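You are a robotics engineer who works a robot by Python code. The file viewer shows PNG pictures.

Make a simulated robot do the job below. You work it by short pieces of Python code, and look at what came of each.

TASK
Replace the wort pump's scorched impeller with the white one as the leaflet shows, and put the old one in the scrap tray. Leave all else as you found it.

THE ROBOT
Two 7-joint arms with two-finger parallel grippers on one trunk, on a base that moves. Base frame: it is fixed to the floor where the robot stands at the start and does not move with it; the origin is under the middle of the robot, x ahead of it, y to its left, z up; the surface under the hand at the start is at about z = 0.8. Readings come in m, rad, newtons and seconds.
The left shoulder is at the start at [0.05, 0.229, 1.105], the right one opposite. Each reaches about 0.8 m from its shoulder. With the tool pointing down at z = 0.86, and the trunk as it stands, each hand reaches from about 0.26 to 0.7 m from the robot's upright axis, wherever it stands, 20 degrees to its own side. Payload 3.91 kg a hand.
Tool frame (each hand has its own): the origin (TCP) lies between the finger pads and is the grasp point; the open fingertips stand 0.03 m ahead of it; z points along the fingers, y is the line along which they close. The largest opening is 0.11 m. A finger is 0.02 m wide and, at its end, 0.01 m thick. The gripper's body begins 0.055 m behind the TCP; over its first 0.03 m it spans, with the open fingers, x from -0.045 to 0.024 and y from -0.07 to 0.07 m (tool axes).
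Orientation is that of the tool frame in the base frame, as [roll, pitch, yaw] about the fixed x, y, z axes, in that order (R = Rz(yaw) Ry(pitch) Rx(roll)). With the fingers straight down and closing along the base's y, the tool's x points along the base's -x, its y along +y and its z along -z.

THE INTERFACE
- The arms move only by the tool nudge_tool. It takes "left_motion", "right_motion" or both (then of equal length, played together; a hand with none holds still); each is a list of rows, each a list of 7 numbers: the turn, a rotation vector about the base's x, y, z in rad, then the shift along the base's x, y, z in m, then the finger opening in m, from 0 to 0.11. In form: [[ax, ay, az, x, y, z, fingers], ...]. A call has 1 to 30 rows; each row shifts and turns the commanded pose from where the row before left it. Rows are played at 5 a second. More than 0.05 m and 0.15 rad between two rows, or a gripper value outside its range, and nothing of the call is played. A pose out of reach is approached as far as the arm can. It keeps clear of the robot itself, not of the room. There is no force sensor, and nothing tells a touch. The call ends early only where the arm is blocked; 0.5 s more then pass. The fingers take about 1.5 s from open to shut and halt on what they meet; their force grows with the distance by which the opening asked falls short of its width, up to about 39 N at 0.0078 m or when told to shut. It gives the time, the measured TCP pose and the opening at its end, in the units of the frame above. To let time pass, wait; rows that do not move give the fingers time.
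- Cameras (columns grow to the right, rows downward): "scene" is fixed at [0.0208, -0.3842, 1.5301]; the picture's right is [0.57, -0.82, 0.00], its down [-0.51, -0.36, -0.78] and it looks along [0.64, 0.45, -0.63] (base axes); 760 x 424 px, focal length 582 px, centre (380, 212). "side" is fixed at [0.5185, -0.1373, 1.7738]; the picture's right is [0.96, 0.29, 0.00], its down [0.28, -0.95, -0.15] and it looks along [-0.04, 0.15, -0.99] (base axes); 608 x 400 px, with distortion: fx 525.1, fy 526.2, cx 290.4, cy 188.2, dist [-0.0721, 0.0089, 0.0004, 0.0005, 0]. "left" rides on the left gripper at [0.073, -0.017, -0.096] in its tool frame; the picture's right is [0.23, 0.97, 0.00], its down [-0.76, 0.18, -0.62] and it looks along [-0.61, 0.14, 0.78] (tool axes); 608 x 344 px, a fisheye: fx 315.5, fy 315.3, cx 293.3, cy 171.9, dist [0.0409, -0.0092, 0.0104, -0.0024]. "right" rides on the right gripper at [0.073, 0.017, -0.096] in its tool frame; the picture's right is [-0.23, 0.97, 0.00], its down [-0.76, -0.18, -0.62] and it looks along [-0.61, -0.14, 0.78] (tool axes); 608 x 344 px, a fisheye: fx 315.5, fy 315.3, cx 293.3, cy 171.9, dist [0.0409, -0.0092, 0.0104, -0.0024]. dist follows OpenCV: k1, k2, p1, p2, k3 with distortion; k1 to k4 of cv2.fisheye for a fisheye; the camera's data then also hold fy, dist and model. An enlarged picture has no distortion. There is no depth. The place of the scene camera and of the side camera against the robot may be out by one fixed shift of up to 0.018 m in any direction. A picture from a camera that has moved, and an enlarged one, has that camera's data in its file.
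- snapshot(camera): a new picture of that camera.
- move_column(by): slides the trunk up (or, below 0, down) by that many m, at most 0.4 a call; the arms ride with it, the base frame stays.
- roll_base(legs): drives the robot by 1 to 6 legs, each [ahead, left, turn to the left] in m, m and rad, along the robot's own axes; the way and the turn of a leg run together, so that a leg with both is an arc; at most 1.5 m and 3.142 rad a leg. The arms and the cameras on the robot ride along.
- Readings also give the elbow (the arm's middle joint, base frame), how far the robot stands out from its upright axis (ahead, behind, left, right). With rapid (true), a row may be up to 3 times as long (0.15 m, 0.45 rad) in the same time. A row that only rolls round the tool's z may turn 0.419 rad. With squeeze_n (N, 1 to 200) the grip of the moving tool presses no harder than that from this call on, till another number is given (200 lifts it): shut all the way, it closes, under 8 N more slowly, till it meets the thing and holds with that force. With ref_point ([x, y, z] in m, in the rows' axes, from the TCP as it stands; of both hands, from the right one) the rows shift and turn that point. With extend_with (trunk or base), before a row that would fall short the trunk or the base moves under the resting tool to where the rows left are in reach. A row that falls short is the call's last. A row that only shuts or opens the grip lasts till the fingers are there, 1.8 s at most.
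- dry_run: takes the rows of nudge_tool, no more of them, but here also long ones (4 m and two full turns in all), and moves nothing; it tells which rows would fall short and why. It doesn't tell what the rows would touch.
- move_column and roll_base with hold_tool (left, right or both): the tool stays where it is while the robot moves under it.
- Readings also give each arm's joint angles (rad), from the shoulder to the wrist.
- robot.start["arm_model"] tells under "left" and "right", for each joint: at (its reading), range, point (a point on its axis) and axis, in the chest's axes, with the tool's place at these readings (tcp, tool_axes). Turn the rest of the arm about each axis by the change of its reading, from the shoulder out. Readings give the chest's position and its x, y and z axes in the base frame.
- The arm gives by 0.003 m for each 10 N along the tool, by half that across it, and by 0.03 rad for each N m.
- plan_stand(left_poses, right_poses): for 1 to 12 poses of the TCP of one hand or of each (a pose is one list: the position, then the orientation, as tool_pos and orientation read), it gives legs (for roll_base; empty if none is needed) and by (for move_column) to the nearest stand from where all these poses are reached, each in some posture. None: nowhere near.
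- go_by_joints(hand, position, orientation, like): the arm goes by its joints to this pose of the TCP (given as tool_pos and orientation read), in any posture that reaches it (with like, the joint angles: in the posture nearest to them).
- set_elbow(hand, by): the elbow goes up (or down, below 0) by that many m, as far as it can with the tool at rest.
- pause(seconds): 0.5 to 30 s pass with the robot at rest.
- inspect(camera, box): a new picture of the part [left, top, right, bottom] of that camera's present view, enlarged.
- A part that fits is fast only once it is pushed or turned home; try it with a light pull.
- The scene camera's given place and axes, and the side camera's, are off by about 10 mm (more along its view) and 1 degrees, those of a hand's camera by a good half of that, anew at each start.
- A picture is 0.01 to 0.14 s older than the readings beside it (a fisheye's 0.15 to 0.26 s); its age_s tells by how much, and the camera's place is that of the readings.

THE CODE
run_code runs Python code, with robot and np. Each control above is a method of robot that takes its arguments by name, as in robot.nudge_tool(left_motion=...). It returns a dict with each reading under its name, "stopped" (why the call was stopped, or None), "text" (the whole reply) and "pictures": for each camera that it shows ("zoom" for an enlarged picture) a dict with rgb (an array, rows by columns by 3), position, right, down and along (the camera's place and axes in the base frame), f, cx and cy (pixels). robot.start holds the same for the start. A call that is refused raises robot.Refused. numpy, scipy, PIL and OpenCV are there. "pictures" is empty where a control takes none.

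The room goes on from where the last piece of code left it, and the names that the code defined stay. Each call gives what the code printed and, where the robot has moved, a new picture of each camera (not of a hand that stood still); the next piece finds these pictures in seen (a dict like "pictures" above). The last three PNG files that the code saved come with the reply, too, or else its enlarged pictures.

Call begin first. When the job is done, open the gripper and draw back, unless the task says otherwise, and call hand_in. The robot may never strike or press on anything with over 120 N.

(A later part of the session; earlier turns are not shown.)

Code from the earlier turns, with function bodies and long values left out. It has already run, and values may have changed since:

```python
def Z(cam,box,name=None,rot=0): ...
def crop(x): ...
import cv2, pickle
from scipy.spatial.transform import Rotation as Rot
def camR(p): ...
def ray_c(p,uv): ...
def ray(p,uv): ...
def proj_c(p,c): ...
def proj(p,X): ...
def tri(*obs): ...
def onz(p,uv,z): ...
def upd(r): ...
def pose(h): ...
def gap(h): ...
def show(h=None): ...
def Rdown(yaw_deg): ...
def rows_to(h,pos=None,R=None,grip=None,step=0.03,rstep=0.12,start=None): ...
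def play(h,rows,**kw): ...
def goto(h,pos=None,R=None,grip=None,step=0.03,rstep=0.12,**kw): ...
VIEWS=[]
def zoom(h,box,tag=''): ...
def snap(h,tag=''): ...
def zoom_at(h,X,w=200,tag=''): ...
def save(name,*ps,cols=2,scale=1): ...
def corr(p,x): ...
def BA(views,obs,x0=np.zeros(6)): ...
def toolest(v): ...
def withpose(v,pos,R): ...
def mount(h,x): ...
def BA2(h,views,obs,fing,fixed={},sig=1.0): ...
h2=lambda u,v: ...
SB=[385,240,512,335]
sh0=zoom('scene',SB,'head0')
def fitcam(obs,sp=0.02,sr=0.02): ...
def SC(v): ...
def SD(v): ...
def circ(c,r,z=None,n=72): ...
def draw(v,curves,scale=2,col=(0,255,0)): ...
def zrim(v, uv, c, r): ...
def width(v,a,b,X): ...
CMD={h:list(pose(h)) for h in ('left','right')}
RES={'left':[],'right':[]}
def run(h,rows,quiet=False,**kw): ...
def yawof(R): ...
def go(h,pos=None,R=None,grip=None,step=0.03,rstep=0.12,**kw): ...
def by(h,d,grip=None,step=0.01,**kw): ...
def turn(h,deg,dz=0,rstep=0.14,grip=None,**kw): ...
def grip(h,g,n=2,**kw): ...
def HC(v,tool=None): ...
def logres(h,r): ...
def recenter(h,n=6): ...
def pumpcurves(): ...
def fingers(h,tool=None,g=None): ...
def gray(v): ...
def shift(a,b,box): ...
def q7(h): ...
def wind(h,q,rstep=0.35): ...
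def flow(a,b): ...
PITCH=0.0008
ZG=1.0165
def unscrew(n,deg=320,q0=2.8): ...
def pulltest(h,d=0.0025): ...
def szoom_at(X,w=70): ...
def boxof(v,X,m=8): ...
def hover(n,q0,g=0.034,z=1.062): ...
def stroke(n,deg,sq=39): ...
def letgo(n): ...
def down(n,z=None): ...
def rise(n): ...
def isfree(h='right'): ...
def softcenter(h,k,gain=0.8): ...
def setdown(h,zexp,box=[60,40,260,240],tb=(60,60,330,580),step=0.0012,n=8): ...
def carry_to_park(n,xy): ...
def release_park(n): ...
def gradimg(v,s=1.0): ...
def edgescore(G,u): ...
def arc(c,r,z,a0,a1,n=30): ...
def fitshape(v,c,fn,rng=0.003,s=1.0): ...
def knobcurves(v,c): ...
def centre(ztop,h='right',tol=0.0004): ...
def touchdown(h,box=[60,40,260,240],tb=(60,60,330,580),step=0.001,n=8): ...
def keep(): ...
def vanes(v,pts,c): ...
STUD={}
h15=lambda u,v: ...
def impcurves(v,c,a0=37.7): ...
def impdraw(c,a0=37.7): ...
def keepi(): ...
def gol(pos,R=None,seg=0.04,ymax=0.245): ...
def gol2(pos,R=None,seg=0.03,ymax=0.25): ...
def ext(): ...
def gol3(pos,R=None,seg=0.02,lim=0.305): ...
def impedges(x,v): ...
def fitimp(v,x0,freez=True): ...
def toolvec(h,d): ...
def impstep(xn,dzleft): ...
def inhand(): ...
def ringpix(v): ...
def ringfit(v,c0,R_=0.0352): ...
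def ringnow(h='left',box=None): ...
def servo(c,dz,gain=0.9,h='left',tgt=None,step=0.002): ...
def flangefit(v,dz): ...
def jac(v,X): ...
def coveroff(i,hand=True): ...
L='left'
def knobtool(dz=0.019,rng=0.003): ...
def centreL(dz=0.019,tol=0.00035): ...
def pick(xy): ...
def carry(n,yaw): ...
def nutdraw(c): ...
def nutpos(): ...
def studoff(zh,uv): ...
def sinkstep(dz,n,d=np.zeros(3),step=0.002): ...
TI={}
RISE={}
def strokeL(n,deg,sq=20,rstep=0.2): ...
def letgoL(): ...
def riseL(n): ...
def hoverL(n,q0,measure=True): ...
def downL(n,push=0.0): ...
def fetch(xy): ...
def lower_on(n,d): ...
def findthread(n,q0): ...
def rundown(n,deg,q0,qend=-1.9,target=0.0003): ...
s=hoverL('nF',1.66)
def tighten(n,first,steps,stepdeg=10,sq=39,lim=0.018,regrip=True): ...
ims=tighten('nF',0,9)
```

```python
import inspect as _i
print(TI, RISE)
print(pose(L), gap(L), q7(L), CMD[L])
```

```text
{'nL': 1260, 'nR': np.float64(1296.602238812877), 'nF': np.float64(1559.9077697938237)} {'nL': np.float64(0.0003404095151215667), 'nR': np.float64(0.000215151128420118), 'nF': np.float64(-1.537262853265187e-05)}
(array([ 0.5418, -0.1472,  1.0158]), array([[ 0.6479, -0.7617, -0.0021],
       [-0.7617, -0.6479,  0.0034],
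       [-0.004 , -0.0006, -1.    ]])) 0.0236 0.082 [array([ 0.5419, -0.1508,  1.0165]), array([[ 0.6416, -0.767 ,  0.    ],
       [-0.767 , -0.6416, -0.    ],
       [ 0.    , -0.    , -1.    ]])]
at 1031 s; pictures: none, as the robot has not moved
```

```python
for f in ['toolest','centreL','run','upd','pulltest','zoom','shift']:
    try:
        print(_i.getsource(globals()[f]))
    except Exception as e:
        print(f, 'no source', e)
for i in range(3):
    upd(robot.pause(seconds=0.5)); print(((pose(L)[0]-CMD[L][0])*1000).round(1), gap(L))
z=zoom(L,[255,85,355,185]); print('toolest',toolest(z))
a=zoom('scene',SB); b=robot.snapshot(camera='left')['pictures']['left']
save('a.png',a,b,z,cols=2)
```

```text
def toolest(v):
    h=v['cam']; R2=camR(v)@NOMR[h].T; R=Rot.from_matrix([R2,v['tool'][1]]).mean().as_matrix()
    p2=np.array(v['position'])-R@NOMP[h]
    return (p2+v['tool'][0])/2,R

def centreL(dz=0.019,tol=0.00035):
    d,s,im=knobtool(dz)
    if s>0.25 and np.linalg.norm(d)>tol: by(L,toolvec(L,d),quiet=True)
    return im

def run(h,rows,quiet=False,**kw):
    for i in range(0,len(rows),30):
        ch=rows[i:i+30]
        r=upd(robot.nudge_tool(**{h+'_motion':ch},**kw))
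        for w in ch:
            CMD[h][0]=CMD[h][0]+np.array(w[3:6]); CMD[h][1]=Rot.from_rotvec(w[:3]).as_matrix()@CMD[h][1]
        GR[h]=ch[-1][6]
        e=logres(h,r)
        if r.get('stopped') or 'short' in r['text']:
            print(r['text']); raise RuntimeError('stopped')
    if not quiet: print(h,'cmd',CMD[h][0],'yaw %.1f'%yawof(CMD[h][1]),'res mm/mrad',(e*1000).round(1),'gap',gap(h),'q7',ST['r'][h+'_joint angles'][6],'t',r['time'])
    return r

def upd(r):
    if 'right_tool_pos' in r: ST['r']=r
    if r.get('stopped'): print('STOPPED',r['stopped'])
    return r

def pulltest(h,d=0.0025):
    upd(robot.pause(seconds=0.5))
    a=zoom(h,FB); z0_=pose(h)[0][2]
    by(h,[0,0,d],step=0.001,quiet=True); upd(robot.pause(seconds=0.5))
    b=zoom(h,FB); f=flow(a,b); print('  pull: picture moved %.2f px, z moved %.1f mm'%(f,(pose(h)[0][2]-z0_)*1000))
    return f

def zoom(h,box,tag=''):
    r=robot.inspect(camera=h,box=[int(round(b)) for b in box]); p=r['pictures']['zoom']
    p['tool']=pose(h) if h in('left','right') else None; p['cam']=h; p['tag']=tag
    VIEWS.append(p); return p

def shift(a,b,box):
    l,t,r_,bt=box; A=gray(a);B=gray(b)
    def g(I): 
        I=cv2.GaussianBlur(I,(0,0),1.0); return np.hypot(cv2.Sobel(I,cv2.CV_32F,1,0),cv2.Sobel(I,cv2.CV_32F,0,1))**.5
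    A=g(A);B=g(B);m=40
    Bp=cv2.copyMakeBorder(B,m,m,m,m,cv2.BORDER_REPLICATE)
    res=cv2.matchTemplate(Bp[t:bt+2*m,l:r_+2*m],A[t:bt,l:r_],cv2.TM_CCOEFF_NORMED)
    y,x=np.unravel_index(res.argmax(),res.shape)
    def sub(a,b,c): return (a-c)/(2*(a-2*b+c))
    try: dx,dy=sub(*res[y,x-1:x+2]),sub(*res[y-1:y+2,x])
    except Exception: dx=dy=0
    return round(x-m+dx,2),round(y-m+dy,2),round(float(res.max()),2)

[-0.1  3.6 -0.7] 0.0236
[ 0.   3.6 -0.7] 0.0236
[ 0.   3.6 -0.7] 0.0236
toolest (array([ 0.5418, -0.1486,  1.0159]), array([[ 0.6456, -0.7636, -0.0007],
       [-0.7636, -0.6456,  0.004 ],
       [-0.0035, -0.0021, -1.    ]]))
at 1033 s; pictures: scene, side, a.png
```

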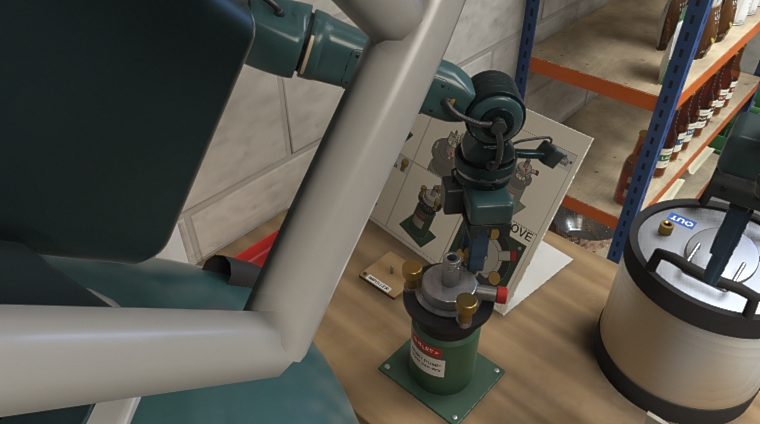

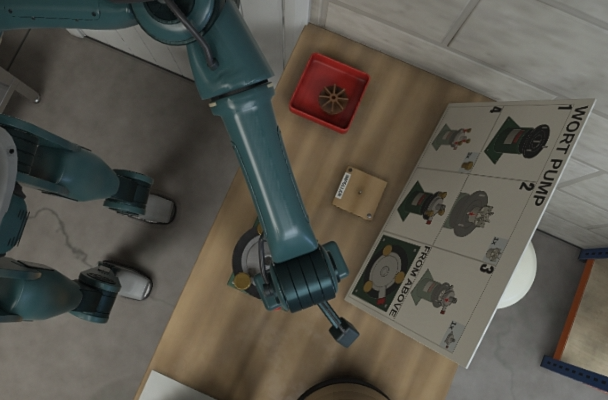

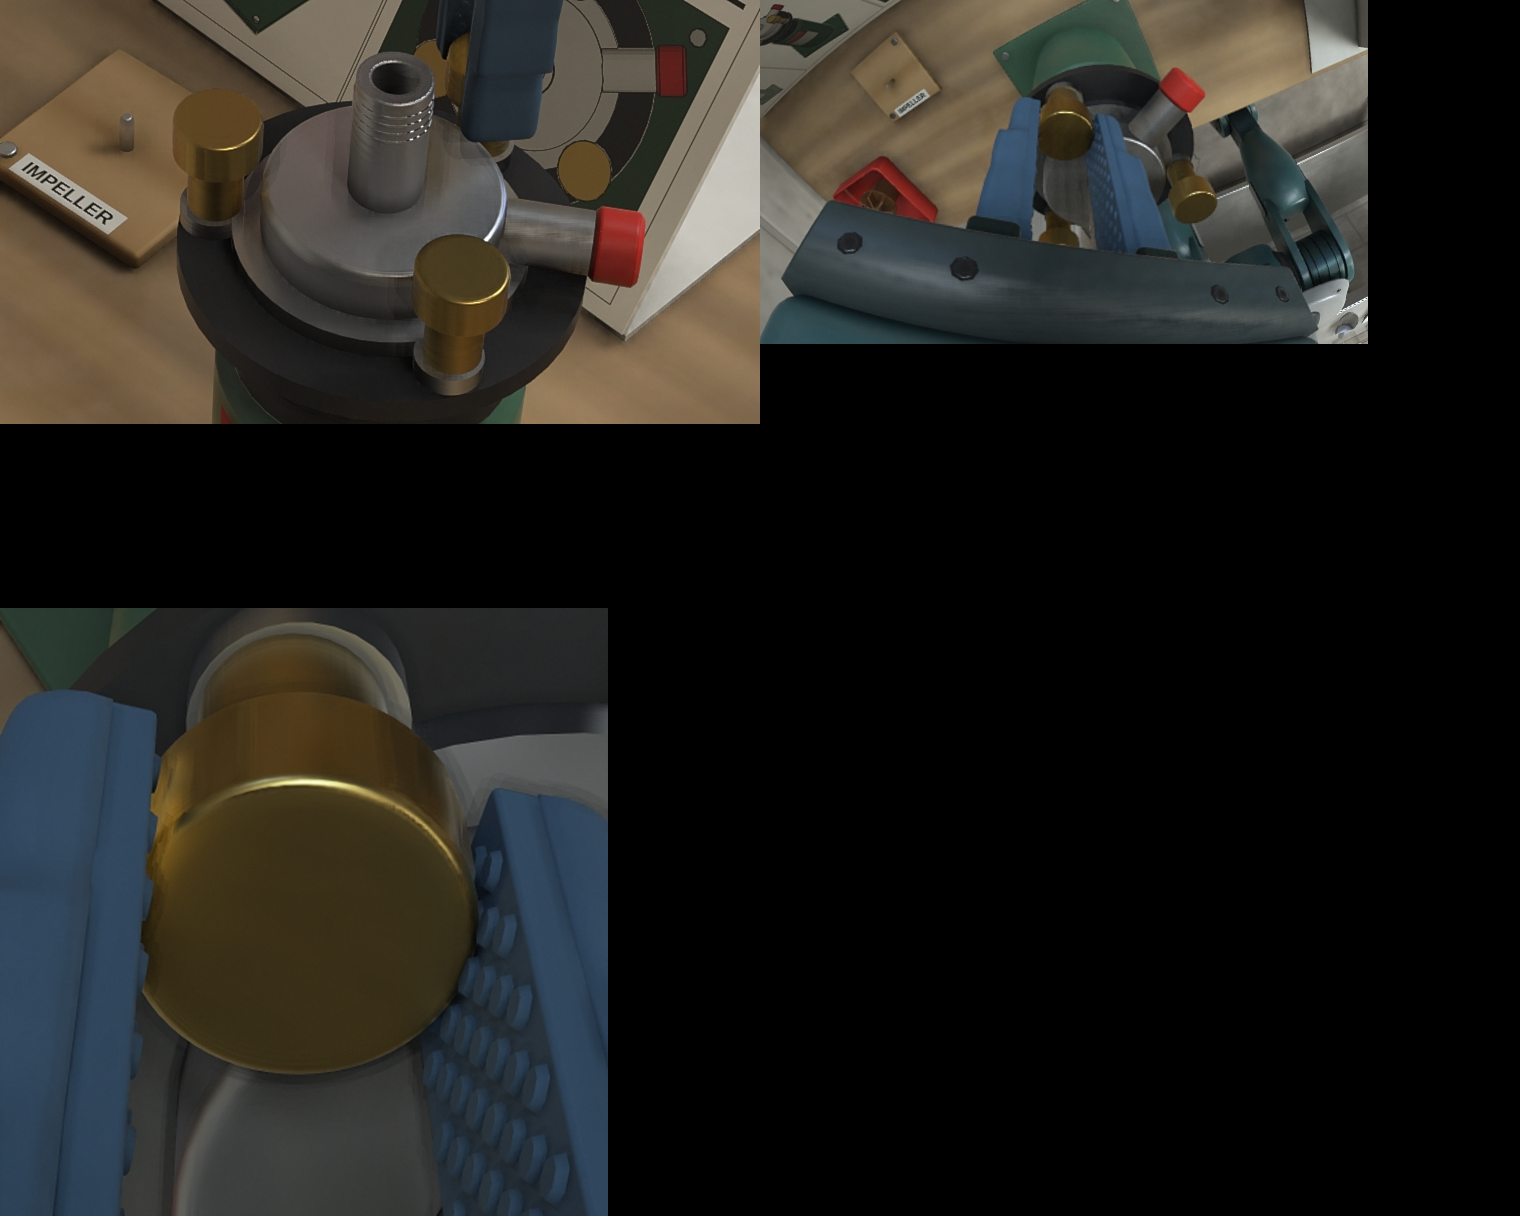

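```python
print(np.array(RES[L][-14:])[:,:3].round(4)*1000)
ims=[z]+tighten('nF',0,3,stepdeg=3.5,regrip=False)
def enh(v,s1=1.2,s2=10,k=14):
    g=v['rgb'].astype(np.float32).mean(2)
    d=cv2.GaussianBlur(g,(0,0),s1)-cv2.GaussianBlur(g,(0,0),s2)
    return np.clip(128+k*d,0,255).astype(np.uint8)
from PIL import Image
E=[enh(v,k=35)[0:500,100:520] for v in ims]
Image.fromarray(np.vstack([np.hstack(E[:2]),np.hstack(E[2:4])])).resize((1260,1500)).save('a.png')
```

```text
[[-1.3 -0.6  0.5]
 [ 0.3 -1.5 -1.7]
 [-0.3 -0.2 -0.3]
 [ 1.5  1.1 -0.5]
 [ 1.4  1.3 -0.5]
 [ 1.3  1.5 -0.5]
 [ 0.3  0.7  0.3]
 [ 0.3  0.9  0.3]
 [ 0.3  1.1  0.3]
 [-1.5  1.7 -0.3]
 [-1.4  2.  -0.3]
 [-1.3  2.1 -0.3]
 [-0.2  3.5 -0.7]
 [-0.1  3.6 -0.7]]
  nF 1563 deg  yaw 126  lag 9.3 mrad tilt [ 4. -8.] gap 0.0236 pos [ 0.2  3.4 -0.7]
  nF 1567 deg  yaw 123  lag 7.3 mrad tilt [ 7. -2.] gap 0.0235 pos [ 0.2  3.2 -0.7]
  nF 1570 deg  yaw 119  lag 4.2 mrad tilt [ 4. -3.] gap 0.0236 pos [ 0.4  0.7 -0.6]
at 1037 s; pictures: scene, left, side, a.png
```

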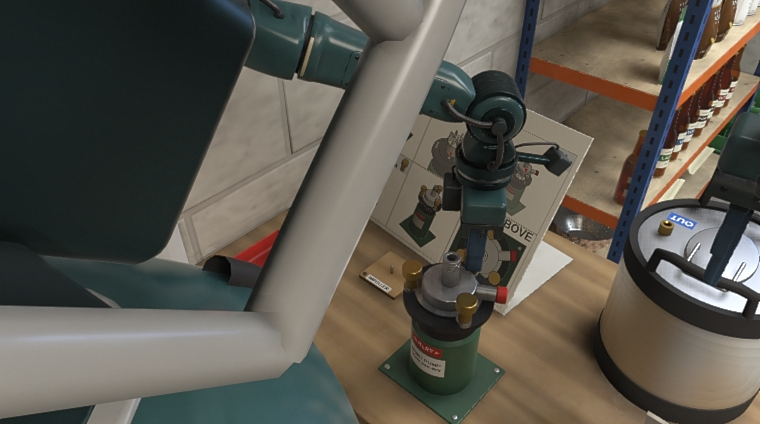

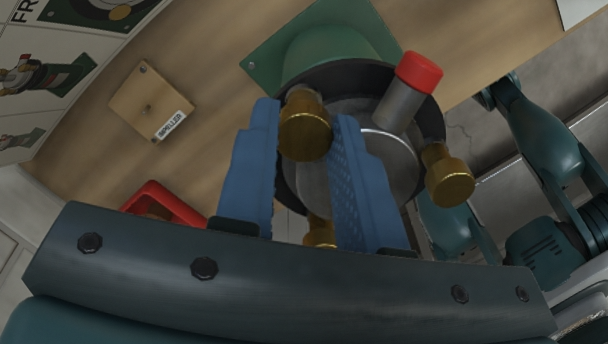

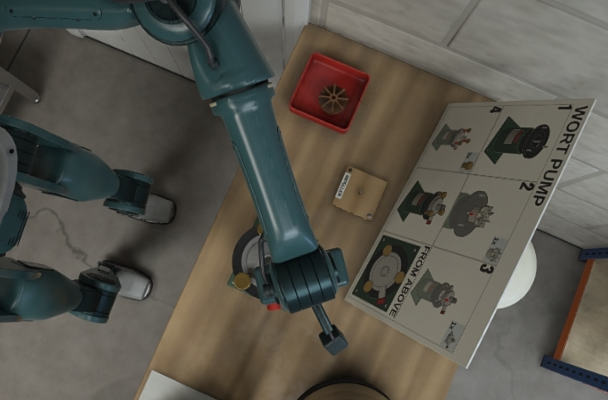

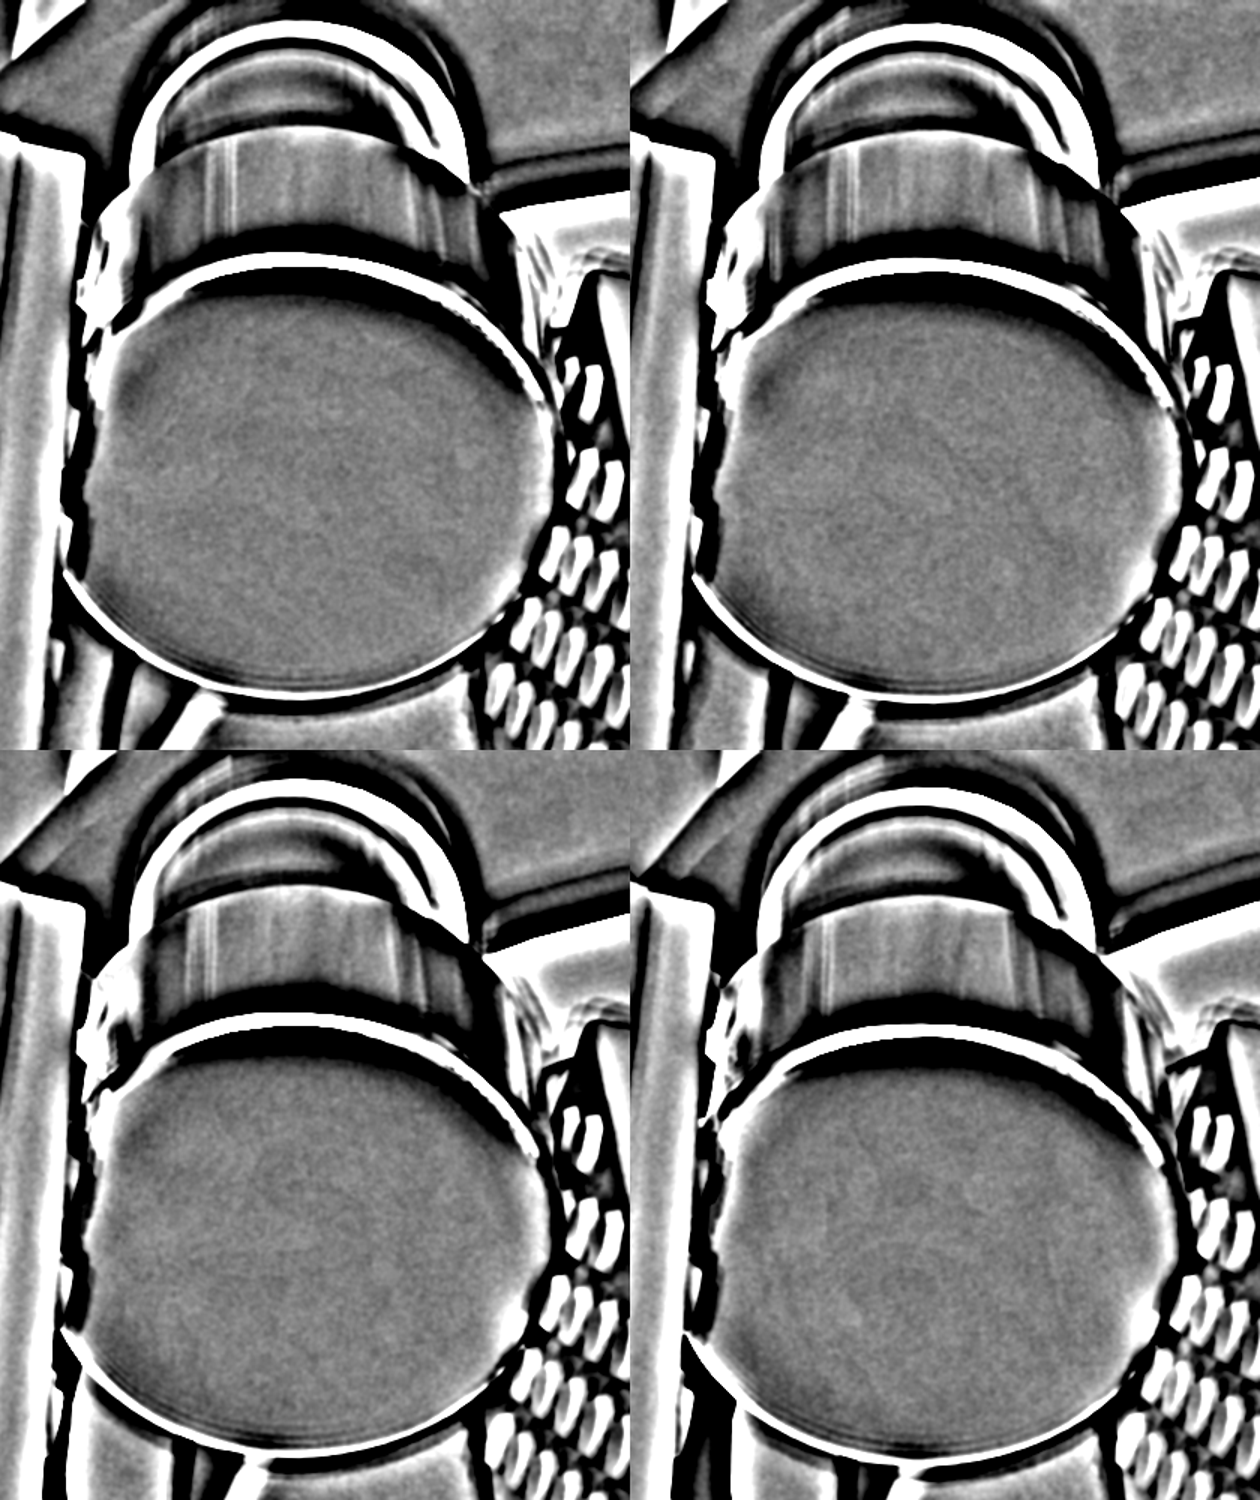

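```python
V=[v for v in VIEWS[-40:] if v['cam']=='left' and v['rgb'].shape==z['rgb'].shape]
for v in V[-20:]:
    print('yaw %.1f'%yawof(v['tool'][1]), v['tool'][0], 'nut',shift(V[-4],v,(170,140,460,480)), 'finger',shift(V[-4],v,(40,70,140,300)))
```

```text
yaw 30.0 [ 0.5441 -0.1484  1.0173] nut (np.float64(-3.28), np.float64(4.72), 0.53) finger (np.float64(-0.04), np.float64(0.07), 0.79)
yaw 20.3 [ 0.5441 -0.1484  1.0172] nut (np.float64(-3.47), np.float64(4.92), 0.49) finger (np.float64(0.12), np.float64(0.05), 0.73)
yaw 10.0 [ 0.5441 -0.1485  1.0172] nut (np.float64(0.13), np.float64(1.88), 0.42) finger (np.float64(0.59), np.float64(0.23), 0.7)
yaw 0.3 [ 0.5441 -0.1485  1.0172] nut (np.float64(0.28), np.float64(0.13), 0.39) finger (np.float64(0.74), np.float64(0.24), 0.74)
yaw -9.8 [ 0.5441 -0.1486  1.0172] nut (np.float64(0.14), np.float64(-0.7), 0.4) finger (np.float64(0.67), np.float64(0.23), 0.78)
yaw -19.6 [ 0.5424 -0.1502  1.0182] nut (np.float64(3.01), np.float64(1.04), 0.4) finger (np.float64(0.62), np.float64(0.29), 0.79)
yaw -140.4 [ 0.5419 -0.1495  1.0164] nut (np.float64(12.13), np.float64(-21.47), 0.02) finger (np.int64(40), np.int64(-40), 0.08)
yaw -150.1 [ 0.5432 -0.1493  1.016 ] nut (np.float64(-4.75), np.float64(-3.85), 0.49) finger (np.float64(0.53), np.float64(-0.7), 0.45)
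yaw -160.1 [ 0.5422 -0.1501  1.0168] nut (np.float64(-0.13), np.float64(-0.57), 0.54) finger (np.float64(0.34), np.float64(-0.09), 0.76)
yaw -169.8 [ 0.5422 -0.1499  1.0168] nut (np.float64(0.45), np.float64(-1.15), 0.6) finger (np.float64(0.39), np.float64(0.02), 0.77)
yaw -179.8 [ 0.5422 -0.1497  1.0168] nut (np.float64(0.62), np.float64(-1.01), 0.63) finger (np.float64(0.42), np.float64(0.02), 0.79)
yaw 170.1 [ 0.5404 -0.1491  1.0162] nut (np.float64(0.85), np.float64(-1.2), 0.69) finger (np.float64(0.29), np.float64(0.03), 0.8)
yaw 159.9 [ 0.5405 -0.1488  1.0162] nut (np.float64(0.19), np.float64(-1.26), 0.76) finger (np.float64(0.32), np.float64(0.02), 0.81)
yaw 150.3 [ 0.5406 -0.1487  1.0162] nut (np.float64(-0.02), np.float64(-0.98), 0.82) finger (np.float64(0.17), np.float64(-0.08), 0.83)
yaw 140.1 [ 0.5417 -0.1473  1.0158] nut (np.float64(0.09), np.float64(-0.67), 0.89) finger (np.float64(0.16), np.float64(0.01), 0.83)
yaw 130.4 [ 0.5418 -0.1472  1.0158] nut (np.float64(0.02), np.float64(-0.03), 0.98) finger (np.float64(-0.12), np.float64(-0.02), 0.89)
yaw 130.3 [ 0.5419 -0.1472  1.0158] nut (np.float64(-0.0), np.float64(0.0), 1.0) finger (np.float64(-0.0), np.float64(0.0), 1.0)
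yaw 127.0 [ 0.5421 -0.1474  1.0158] nut (np.float64(-1.06), np.float64(3.13), 0.92) finger (np.float64(-0.1), np.float64(-0.0), 0.81)
yaw 123.3 [ 0.5421 -0.1476  1.0158] nut (np.float64(-2.04), np.float64(5.85), 0.9) finger (np.float64(-0.0), np.float64(0.05), 0.79)
yaw 119.7 [ 0.5423 -0.1501  1.0159] nut (np.float64(-4.18), np.float64(13.13), 0.84) finger (np.float64(-0.7), np.float64(-0.19), 0.73)
at 1037 s; pictures: none, as the robot has not moved
```

```python
letgoL()
print(pose(L)[0],gap(L),q7(L),ext())
turn(L,-100,rstep=0.3)
upd(robot.pause(seconds=0.5))
for n in ['nF','nL','nR']: s1=riseL(n)
save('a.png',sh0,s1,cols=2)
```

```text
[ 0.542  -0.1517  1.0644] 0.0318 -0.103 0.14629999999999999
left cmd [ 0.5419 -0.1508  1.062 ] yaw 19.4 res mm/mrad [-0.3  0.5 -0.9  8.6 -2.   3.2] gap 0.0318 q7 -1.831 t 1040.5
   nF turned in 1570.4077697938237 above first height mm -0.06 side px 0.06 match 0.95
   nL turned in 1260 above first height mm 0.31 side px 0.28 match 0.85
   nR turned in 1296.602238812877 above first height mm 0.31 side px 0.11 match 0.94
at 1041 s; pictures: scene, left, side, a.png
```

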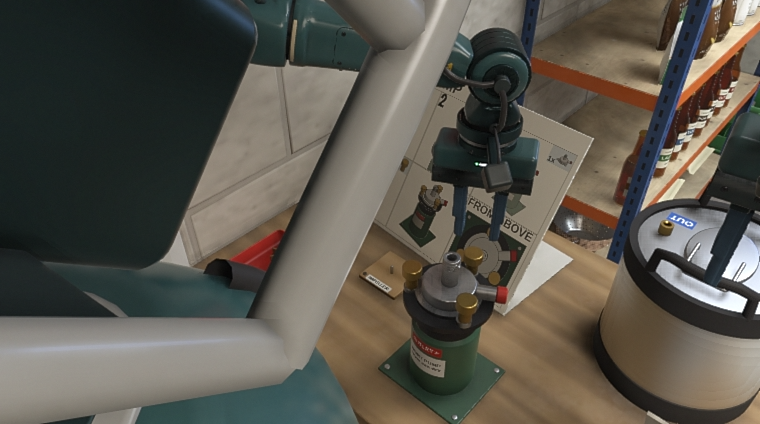

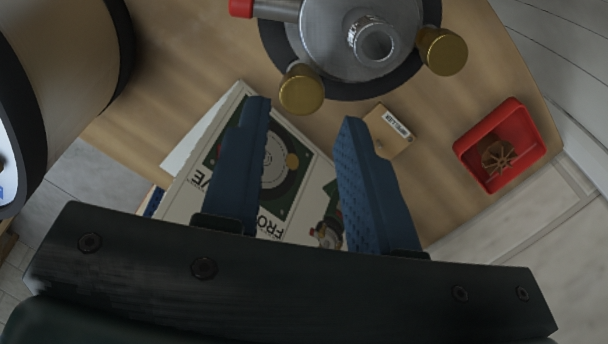

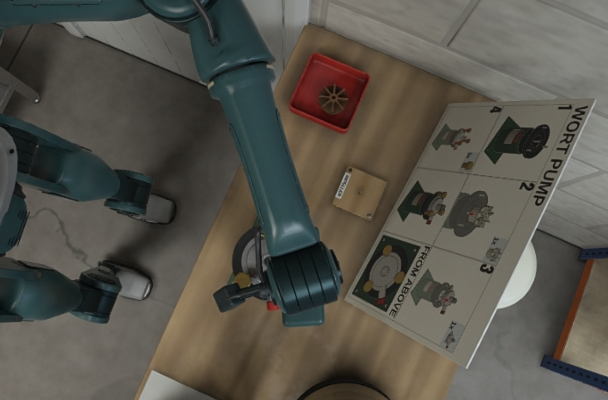

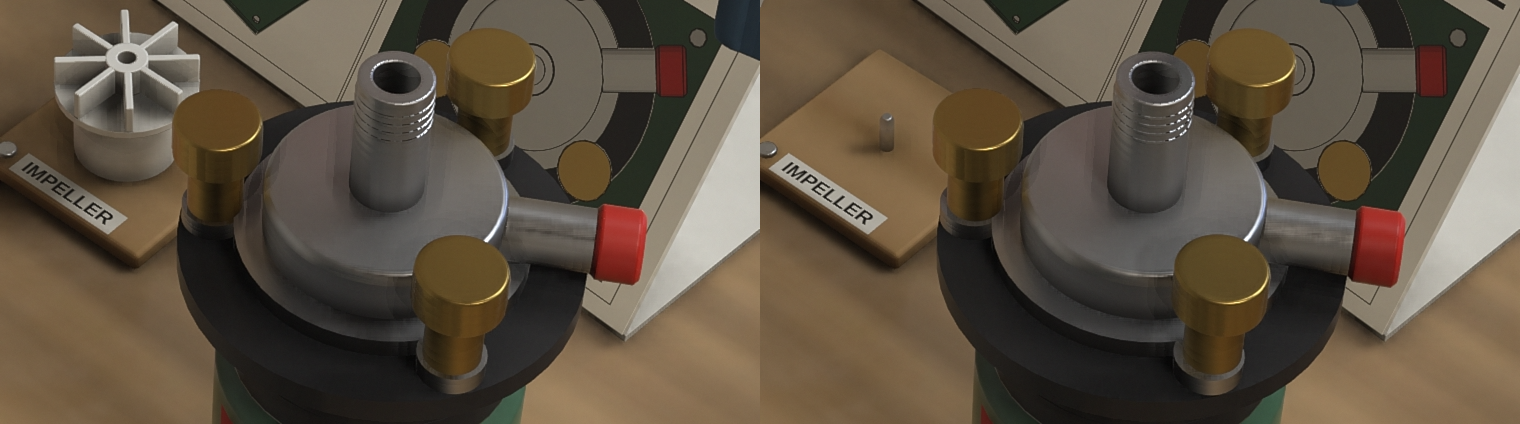

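```python
def tighten2(n,first,steps,stepdeg=10,sq=39,regrip=True,sliplim=5):
    if regrip: downL(n); grip(L,0.0,squeeze_n=sq,quiet=True)
    if first: turn(L,-first,dz=-first/360*PITCH,rstep=0.15,quiet=True); TI[n]+=first
    upd(robot.pause(seconds=0.5)); prev=zoom(L,[255,85,355,185]); ims=[prev]; acc=np.zeros(2)
    print('  start yaw %.0f gap %.4f'%(yawof(CMD[L][1]),gap(L)))
    for i in range(steps):
        turn(L,-stepdeg,rstep=0.06,quiet=True); TI[n]+=stepdeg; upd(robot.pause(seconds=0.5))
        z=zoom(L,[255,85,355,185]); ims.append(z)
        p,R=toolest(z); e=Rot.from_matrix(CMD[L][1].T@R).as_rotvec()
        s=shift(prev,z,(170,140,460,480)); prev=z; acc+=s[:2]
        print('  %s %.0f deg yaw %.0f lag %.1f mrad gap %.4f pos %s nut shift %.1f %.1f (%.2f)'%(n,TI[n],yawof(CMD[L][1]),-e[2]*1000,gap(L),((p-CMD[L][0])*1000).round(1),*s))
        if -e[2]>0.02 or np.hypot(s[0],s[1])>sliplim: break
    return ims
hoverL('nL',2.77,measure=False)
print(yawof(CMD[L][1]),q7(L),ext())
ims=tighten2('nL',130,9)
save('a.png',ims[0],ims[-1],cols=2)
```

```text
aim corrected [-0.1  0.7  0.3  0.9  0.2  0.3]
-85.17948923337251 2.672 0.18730000000000002
  knob offset mm [-2.5  2.2] score 0.48
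  start yaw 145 gap 0.0236
  nL 1400 deg yaw 135 lag -3.8 mrad gap 0.0236 pos [-1.6 -2.7 -0.1] nut shift 0.1 0.0 (0.92)
  nL 1410 deg yaw 125 lag -0.2 mrad gap 0.0236 pos [-1.7 -2.3 -0.7] nut shift -0.1 0.1 (0.92)
  nL 1420 deg yaw 115 lag -3.1 mrad gap 0.0236 pos [-1.5 -3.1 -0.2] nut shift 0.2 0.0 (0.92)
  nL 1430 deg yaw 105 lag -3.7 mrad gap 0.0236 pos [-2.2 -2.  -0.2] nut shift 0.1 0.0 (0.92)
  nL 1440 deg yaw 95 lag -1.1 mrad gap 0.0236 pos [-1.6 -2.9 -0.4] nut shift 0.1 0.0 (0.93)
  nL 1450 deg yaw 85 lag 2.8 mrad gap 0.0236 pos [-1.8 -2.4 -0.6] nut shift 0.3 0.3 (0.91)
  nL 1460 deg yaw 75 lag 6.3 mrad gap 0.0236 pos [-1.4 -1.7 -0.5] nut shift 0.1 0.0 (0.92)
  nL 1470 deg yaw 65 lag -1.5 mrad gap 0.0236 pos [-1.8 -2.6 -0.8] nut shift 0.0 -0.0 (0.92)
  nL 1480 deg yaw 55 lag 5.2 mrad gap 0.0236 pos [-1.8 -2.7 -0.2] nut shift -0.1 -0.3 (0.89)
at 1068 s; pictures: scene, left, side, a.png
```

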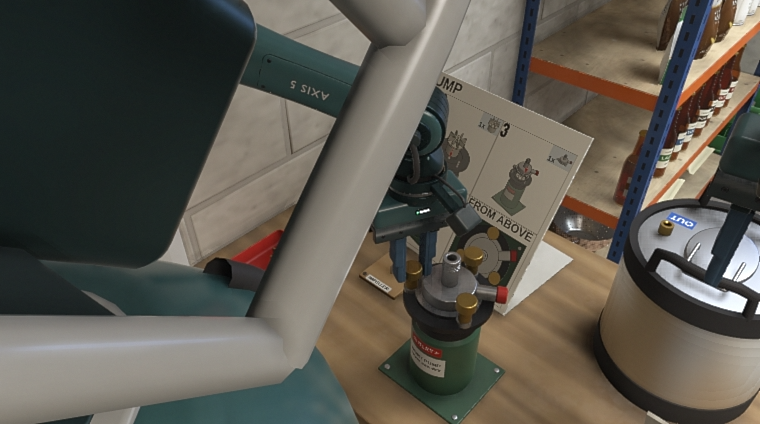

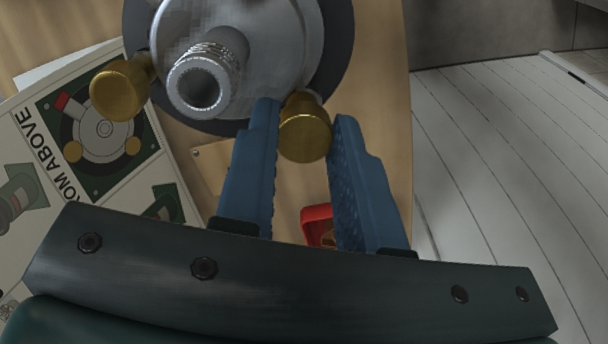

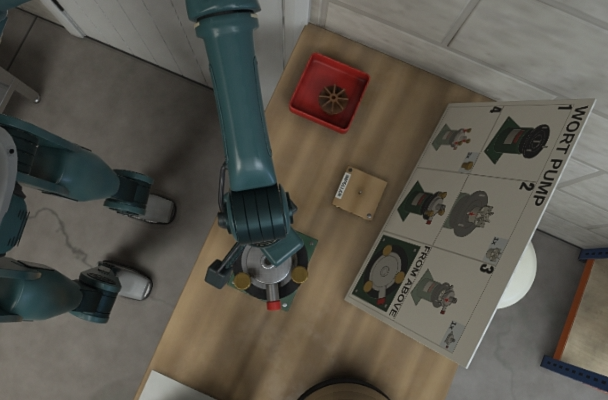

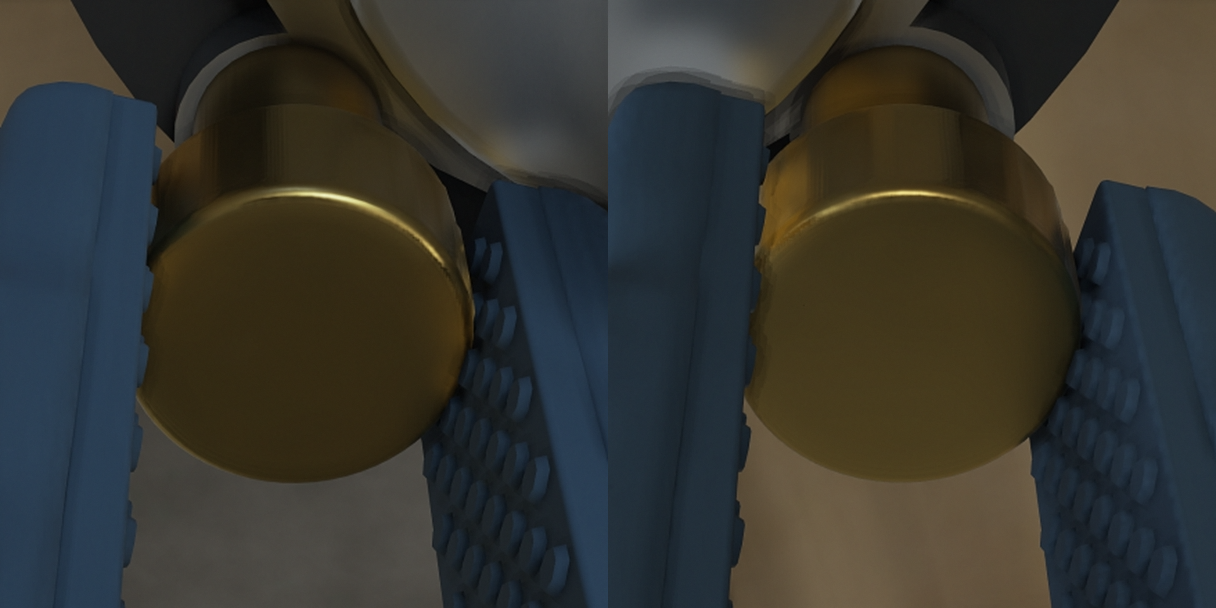

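```python
print(CMD[L][0],STUD['nL'],pose(L)[0])
by(L,[-0.0015,-0.0022,0],quiet=True); upd(robot.pause(seconds=0.5)); print(pose(L)[0], toolest(zoom(L,[255,85,355,185]))[0], CMD[L][0])
grip(L,0.030,quiet=True); by(L,[0,0,1.062-CMD[L][0][2]],step=0.015,quiet=True)
upd(robot.pause(seconds=0.5)); riseL('nL')
turn(L,155-yawof(CMD[L][1]),rstep=0.3)
```

```text
[ 0.4786 -0.0968  1.0165] [ 0.4766 -0.0995  0.9793] [ 0.4771 -0.0987  1.0161]
[ 0.4771 -0.0987  1.0161] [ 0.4769 -0.0995  1.0163] [ 0.4771 -0.099   1.0165]
   nL turned in 1480 above first height mm 0.01 side px 0.01 match 0.85
left cmd [ 0.4771 -0.099   1.062 ] yaw 155.0 res mm/mrad [-0.7 -1.2 -0.3 -0.6 -2.  -8.3] gap 0.0297 q7 0.656 t 1073.0
at 1073 s; pictures: scene, left, side, 1518_zoom.png, 1522_zoom.png
```

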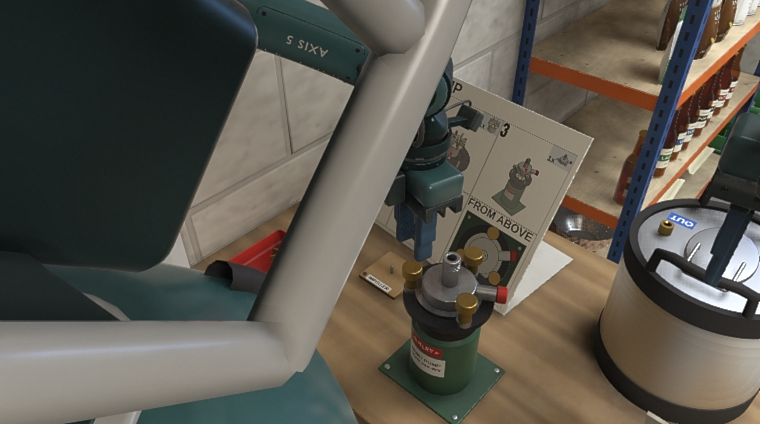

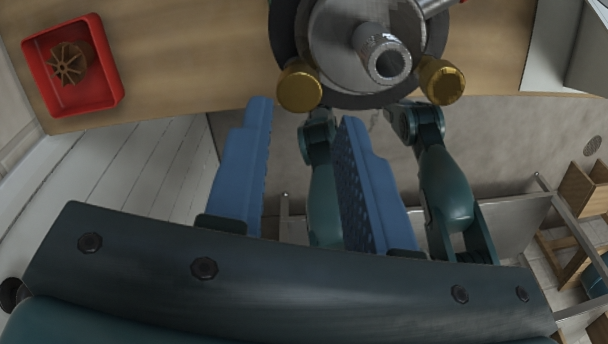

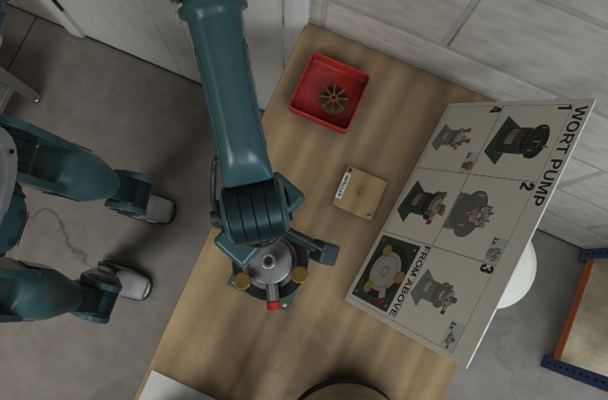

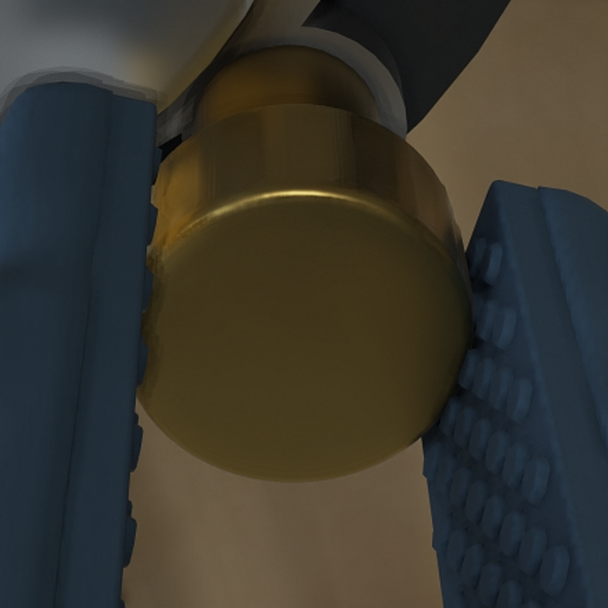

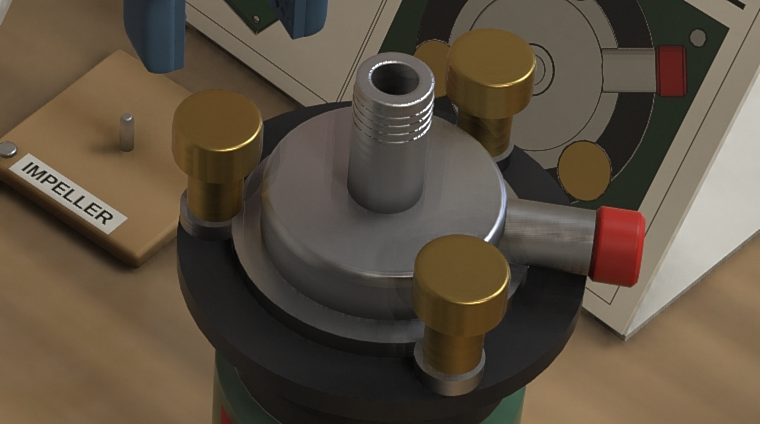

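```python
c=STUD['nL']
go(L,[c[0],c[1],1.06],Rdown(155),grip=0.033,quiet=True)
ims=tighten2('nL',0,9,sliplim=3)
print(CMD[L][0])
save('a.png',ims[0],ims[-1],cols=2)
```

```text
knob offset mm [ 0.8 -0.4] score 0.45
  start yaw 155 gap 0.0237
  nL 1490 deg yaw 145 lag 9.0 mrad gap 0.0237 pos [-0.8  0.1 -0. ] nut shift -0.0 -0.7 (0.89)
  nL 1500 deg yaw 135 lag 5.3 mrad gap 0.0237 pos [-0.1  0.4  0.1] nut shift 0.8 -2.1 (0.90)
  nL 1510 deg yaw 125 lag 10.9 mrad gap 0.0237 pos [-0.2  0.6 -0.4] nut shift -0.0 -1.6 (0.91)
  nL 1520 deg yaw 115 lag 10.9 mrad gap 0.0237 pos [-1.1  0.6  0.2] nut shift 0.2 -0.1 (0.89)
  nL 1530 deg yaw 105 lag 13.1 mrad gap 0.0237 pos [0.2 0.7 0.8] nut shift 0.6 -1.3 (0.90)
  nL 1540 deg yaw 95 lag 11.0 mrad gap 0.0237 pos [0.1 0.2 1.1] nut shift -0.0 1.6 (0.91)
  nL 1550 deg yaw 85 lag 11.8 mrad gap 0.0237 pos [-0.3  0.5  1. ] nut shift -0.6 5.3 (0.89)
[ 0.4761 -0.0988  1.0165]
at 1088 s; pictures: scene, left, side, a.png
```

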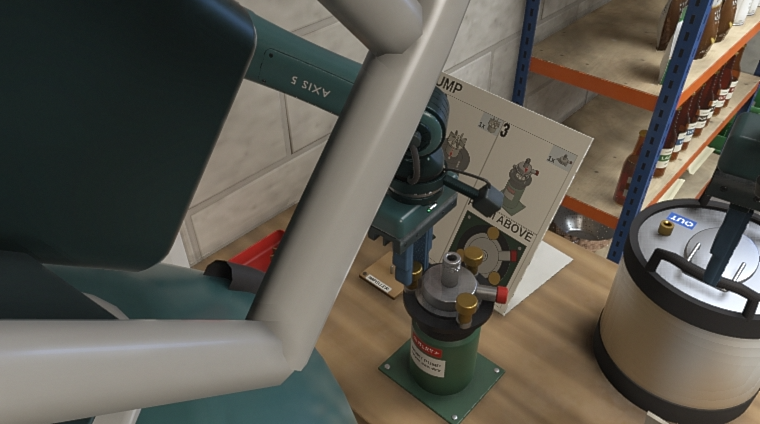

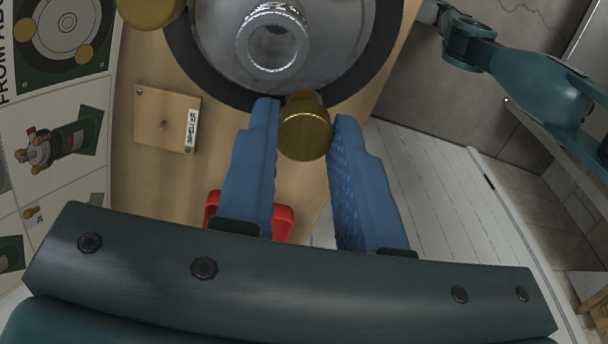

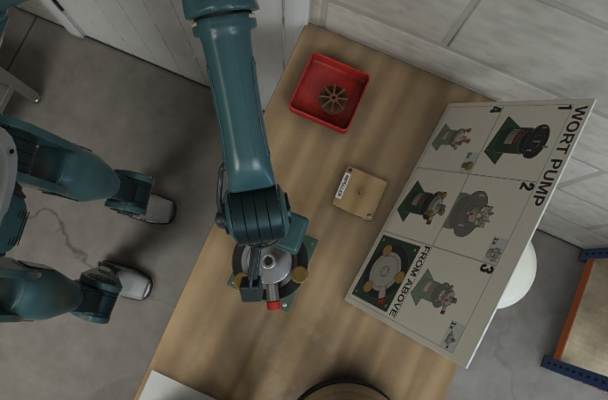

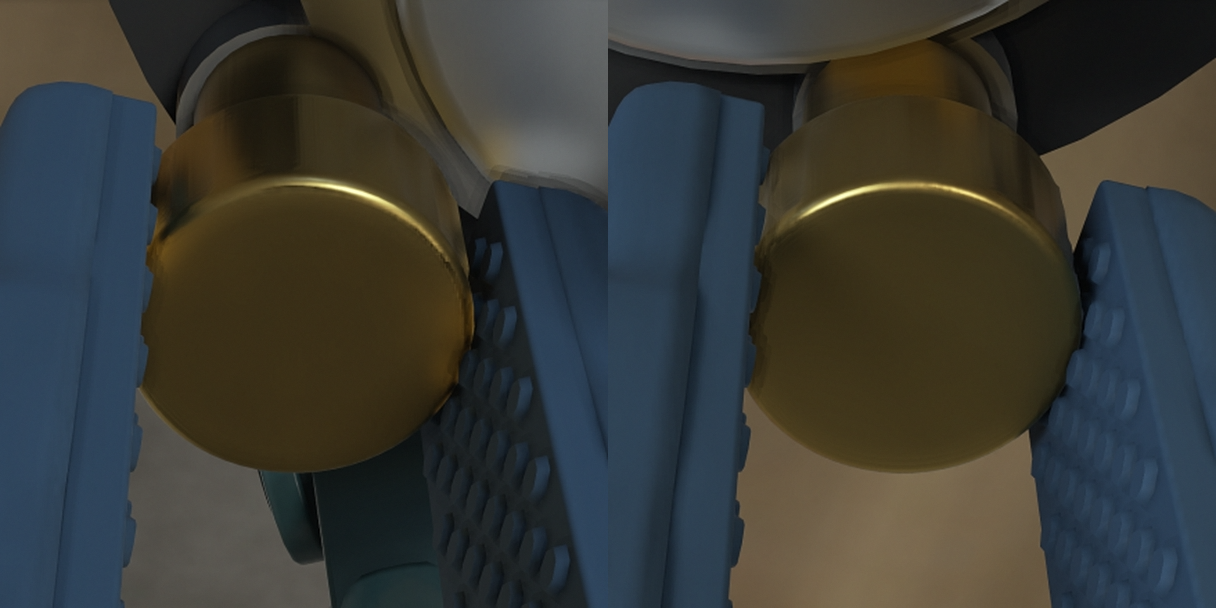

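```python
letgoL()
hoverL('nR',2.77,measure=False)
print(yawof(CMD[L][1]),q7(L),ext())
c=STUD['nR']; zz=ZG+0.0003
go(L,[c[0],c[1],zz+0.012],step=0.012,quiet=True); go(L,[c[0],c[1],zz],step=0.006,quiet=True)
d,s,im=knobtool(); print(CMD[L][0],pose(L)[0],toolest(VIEWS[-1])[0],STUD['nR'])
Image.fromarray(np.asarray(im)).save('a.png')
```

```text
aim corrected [-0.  -1.3  0.5 -0.1 -0.7 -2. ]
-91.99551384760088 2.604 0.0983
  knob offset mm [ 0.8 -0. ] score 0.48
[ 0.4664 -0.181   1.0168] [ 0.4664 -0.1798  1.0175] [ 0.4665 -0.1809  1.0176] [ 0.4664 -0.181   0.9786]
at 1098 s; pictures: scene, left, side, a.png
```

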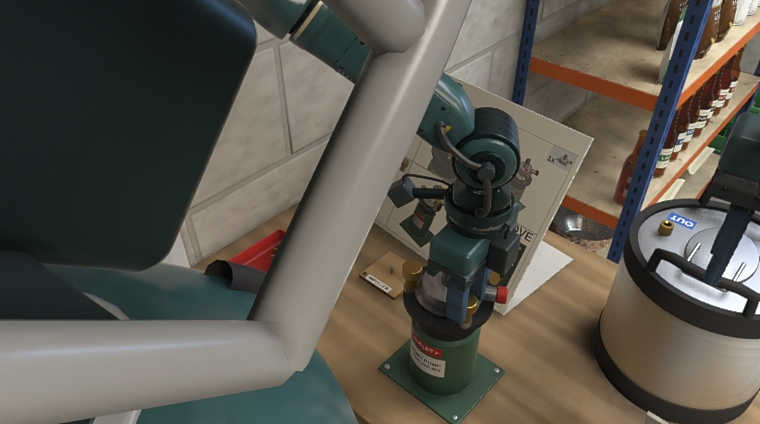

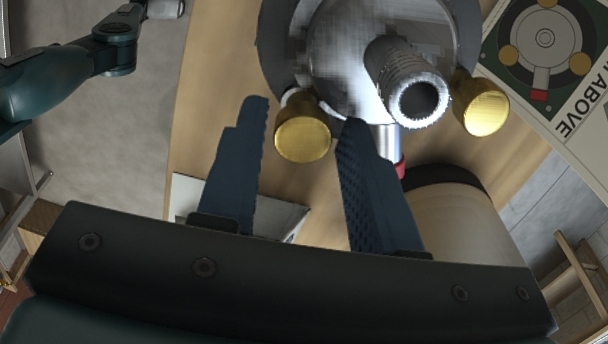

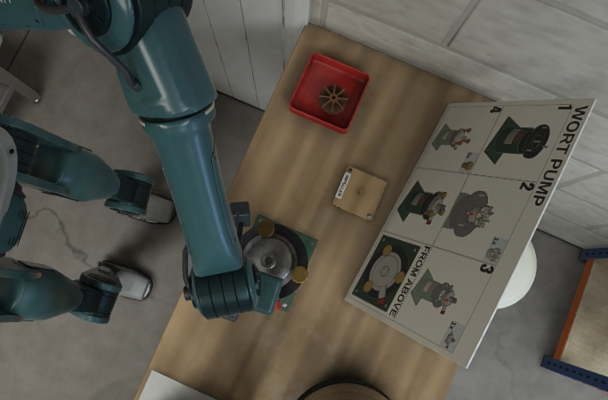

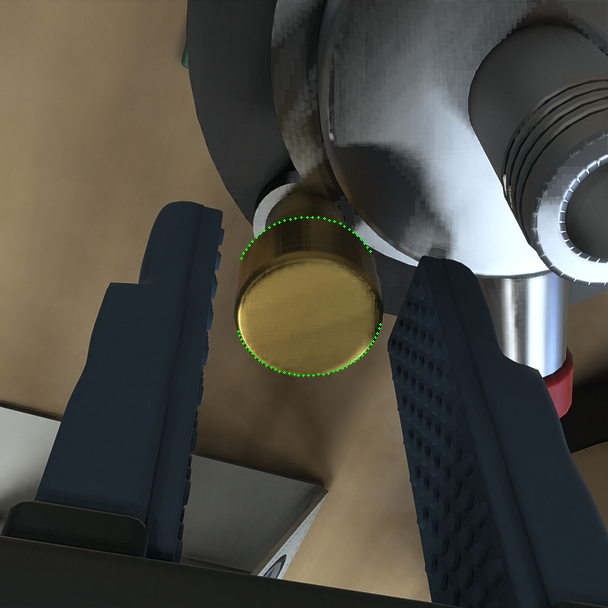

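```python
by(L,toolvec(L,d)*0.5,quiet=True)
grip(L,0.0,squeeze_n=39,quiet=True)
ims=tighten2('nR',150,11,regrip=False,sliplim=4)
save('a.png',ims[0],ims[-1],cols=2)
```

```text
start yaw 118 gap 0.0237
  nR 1457 deg yaw 108 lag 2.5 mrad gap 0.0237 pos [-0.7 -0.3  0.4] nut shift 0.1 0.1 (0.90)
  nR 1467 deg yaw 98 lag 7.0 mrad gap 0.0237 pos [-0.9 -0.4  0.6] nut shift 0.2 -0.1 (0.89)
  nR 1477 deg yaw 88 lag 9.0 mrad gap 0.0237 pos [-0.4 -0.8  0.3] nut shift 0.2 0.0 (0.92)
  nR 1487 deg yaw 78 lag 9.5 mrad gap 0.0237 pos [-0.7 -0.5  0.7] nut shift 0.1 0.0 (0.92)
  nR 1497 deg yaw 68 lag 5.7 mrad gap 0.0237 pos [-0.4  0.3  0.4] nut shift 0.0 -0.0 (0.91)
  nR 1507 deg yaw 58 lag 11.7 mrad gap 0.0237 pos [-0.5 -0.5  0.8] nut shift 0.1 -0.2 (0.87)
  nR 1517 deg yaw 48 lag 6.2 mrad gap 0.0237 pos [-0.  -0.1 -0.2] nut shift 0.0 -0.8 (0.87)
  nR 1527 deg yaw 38 lag 10.4 mrad gap 0.0238 pos [-0.  -0.1  0. ] nut shift 2.0 -7.2 (0.83)
at 1115 s; pictures: scene, left, side, a.png
```

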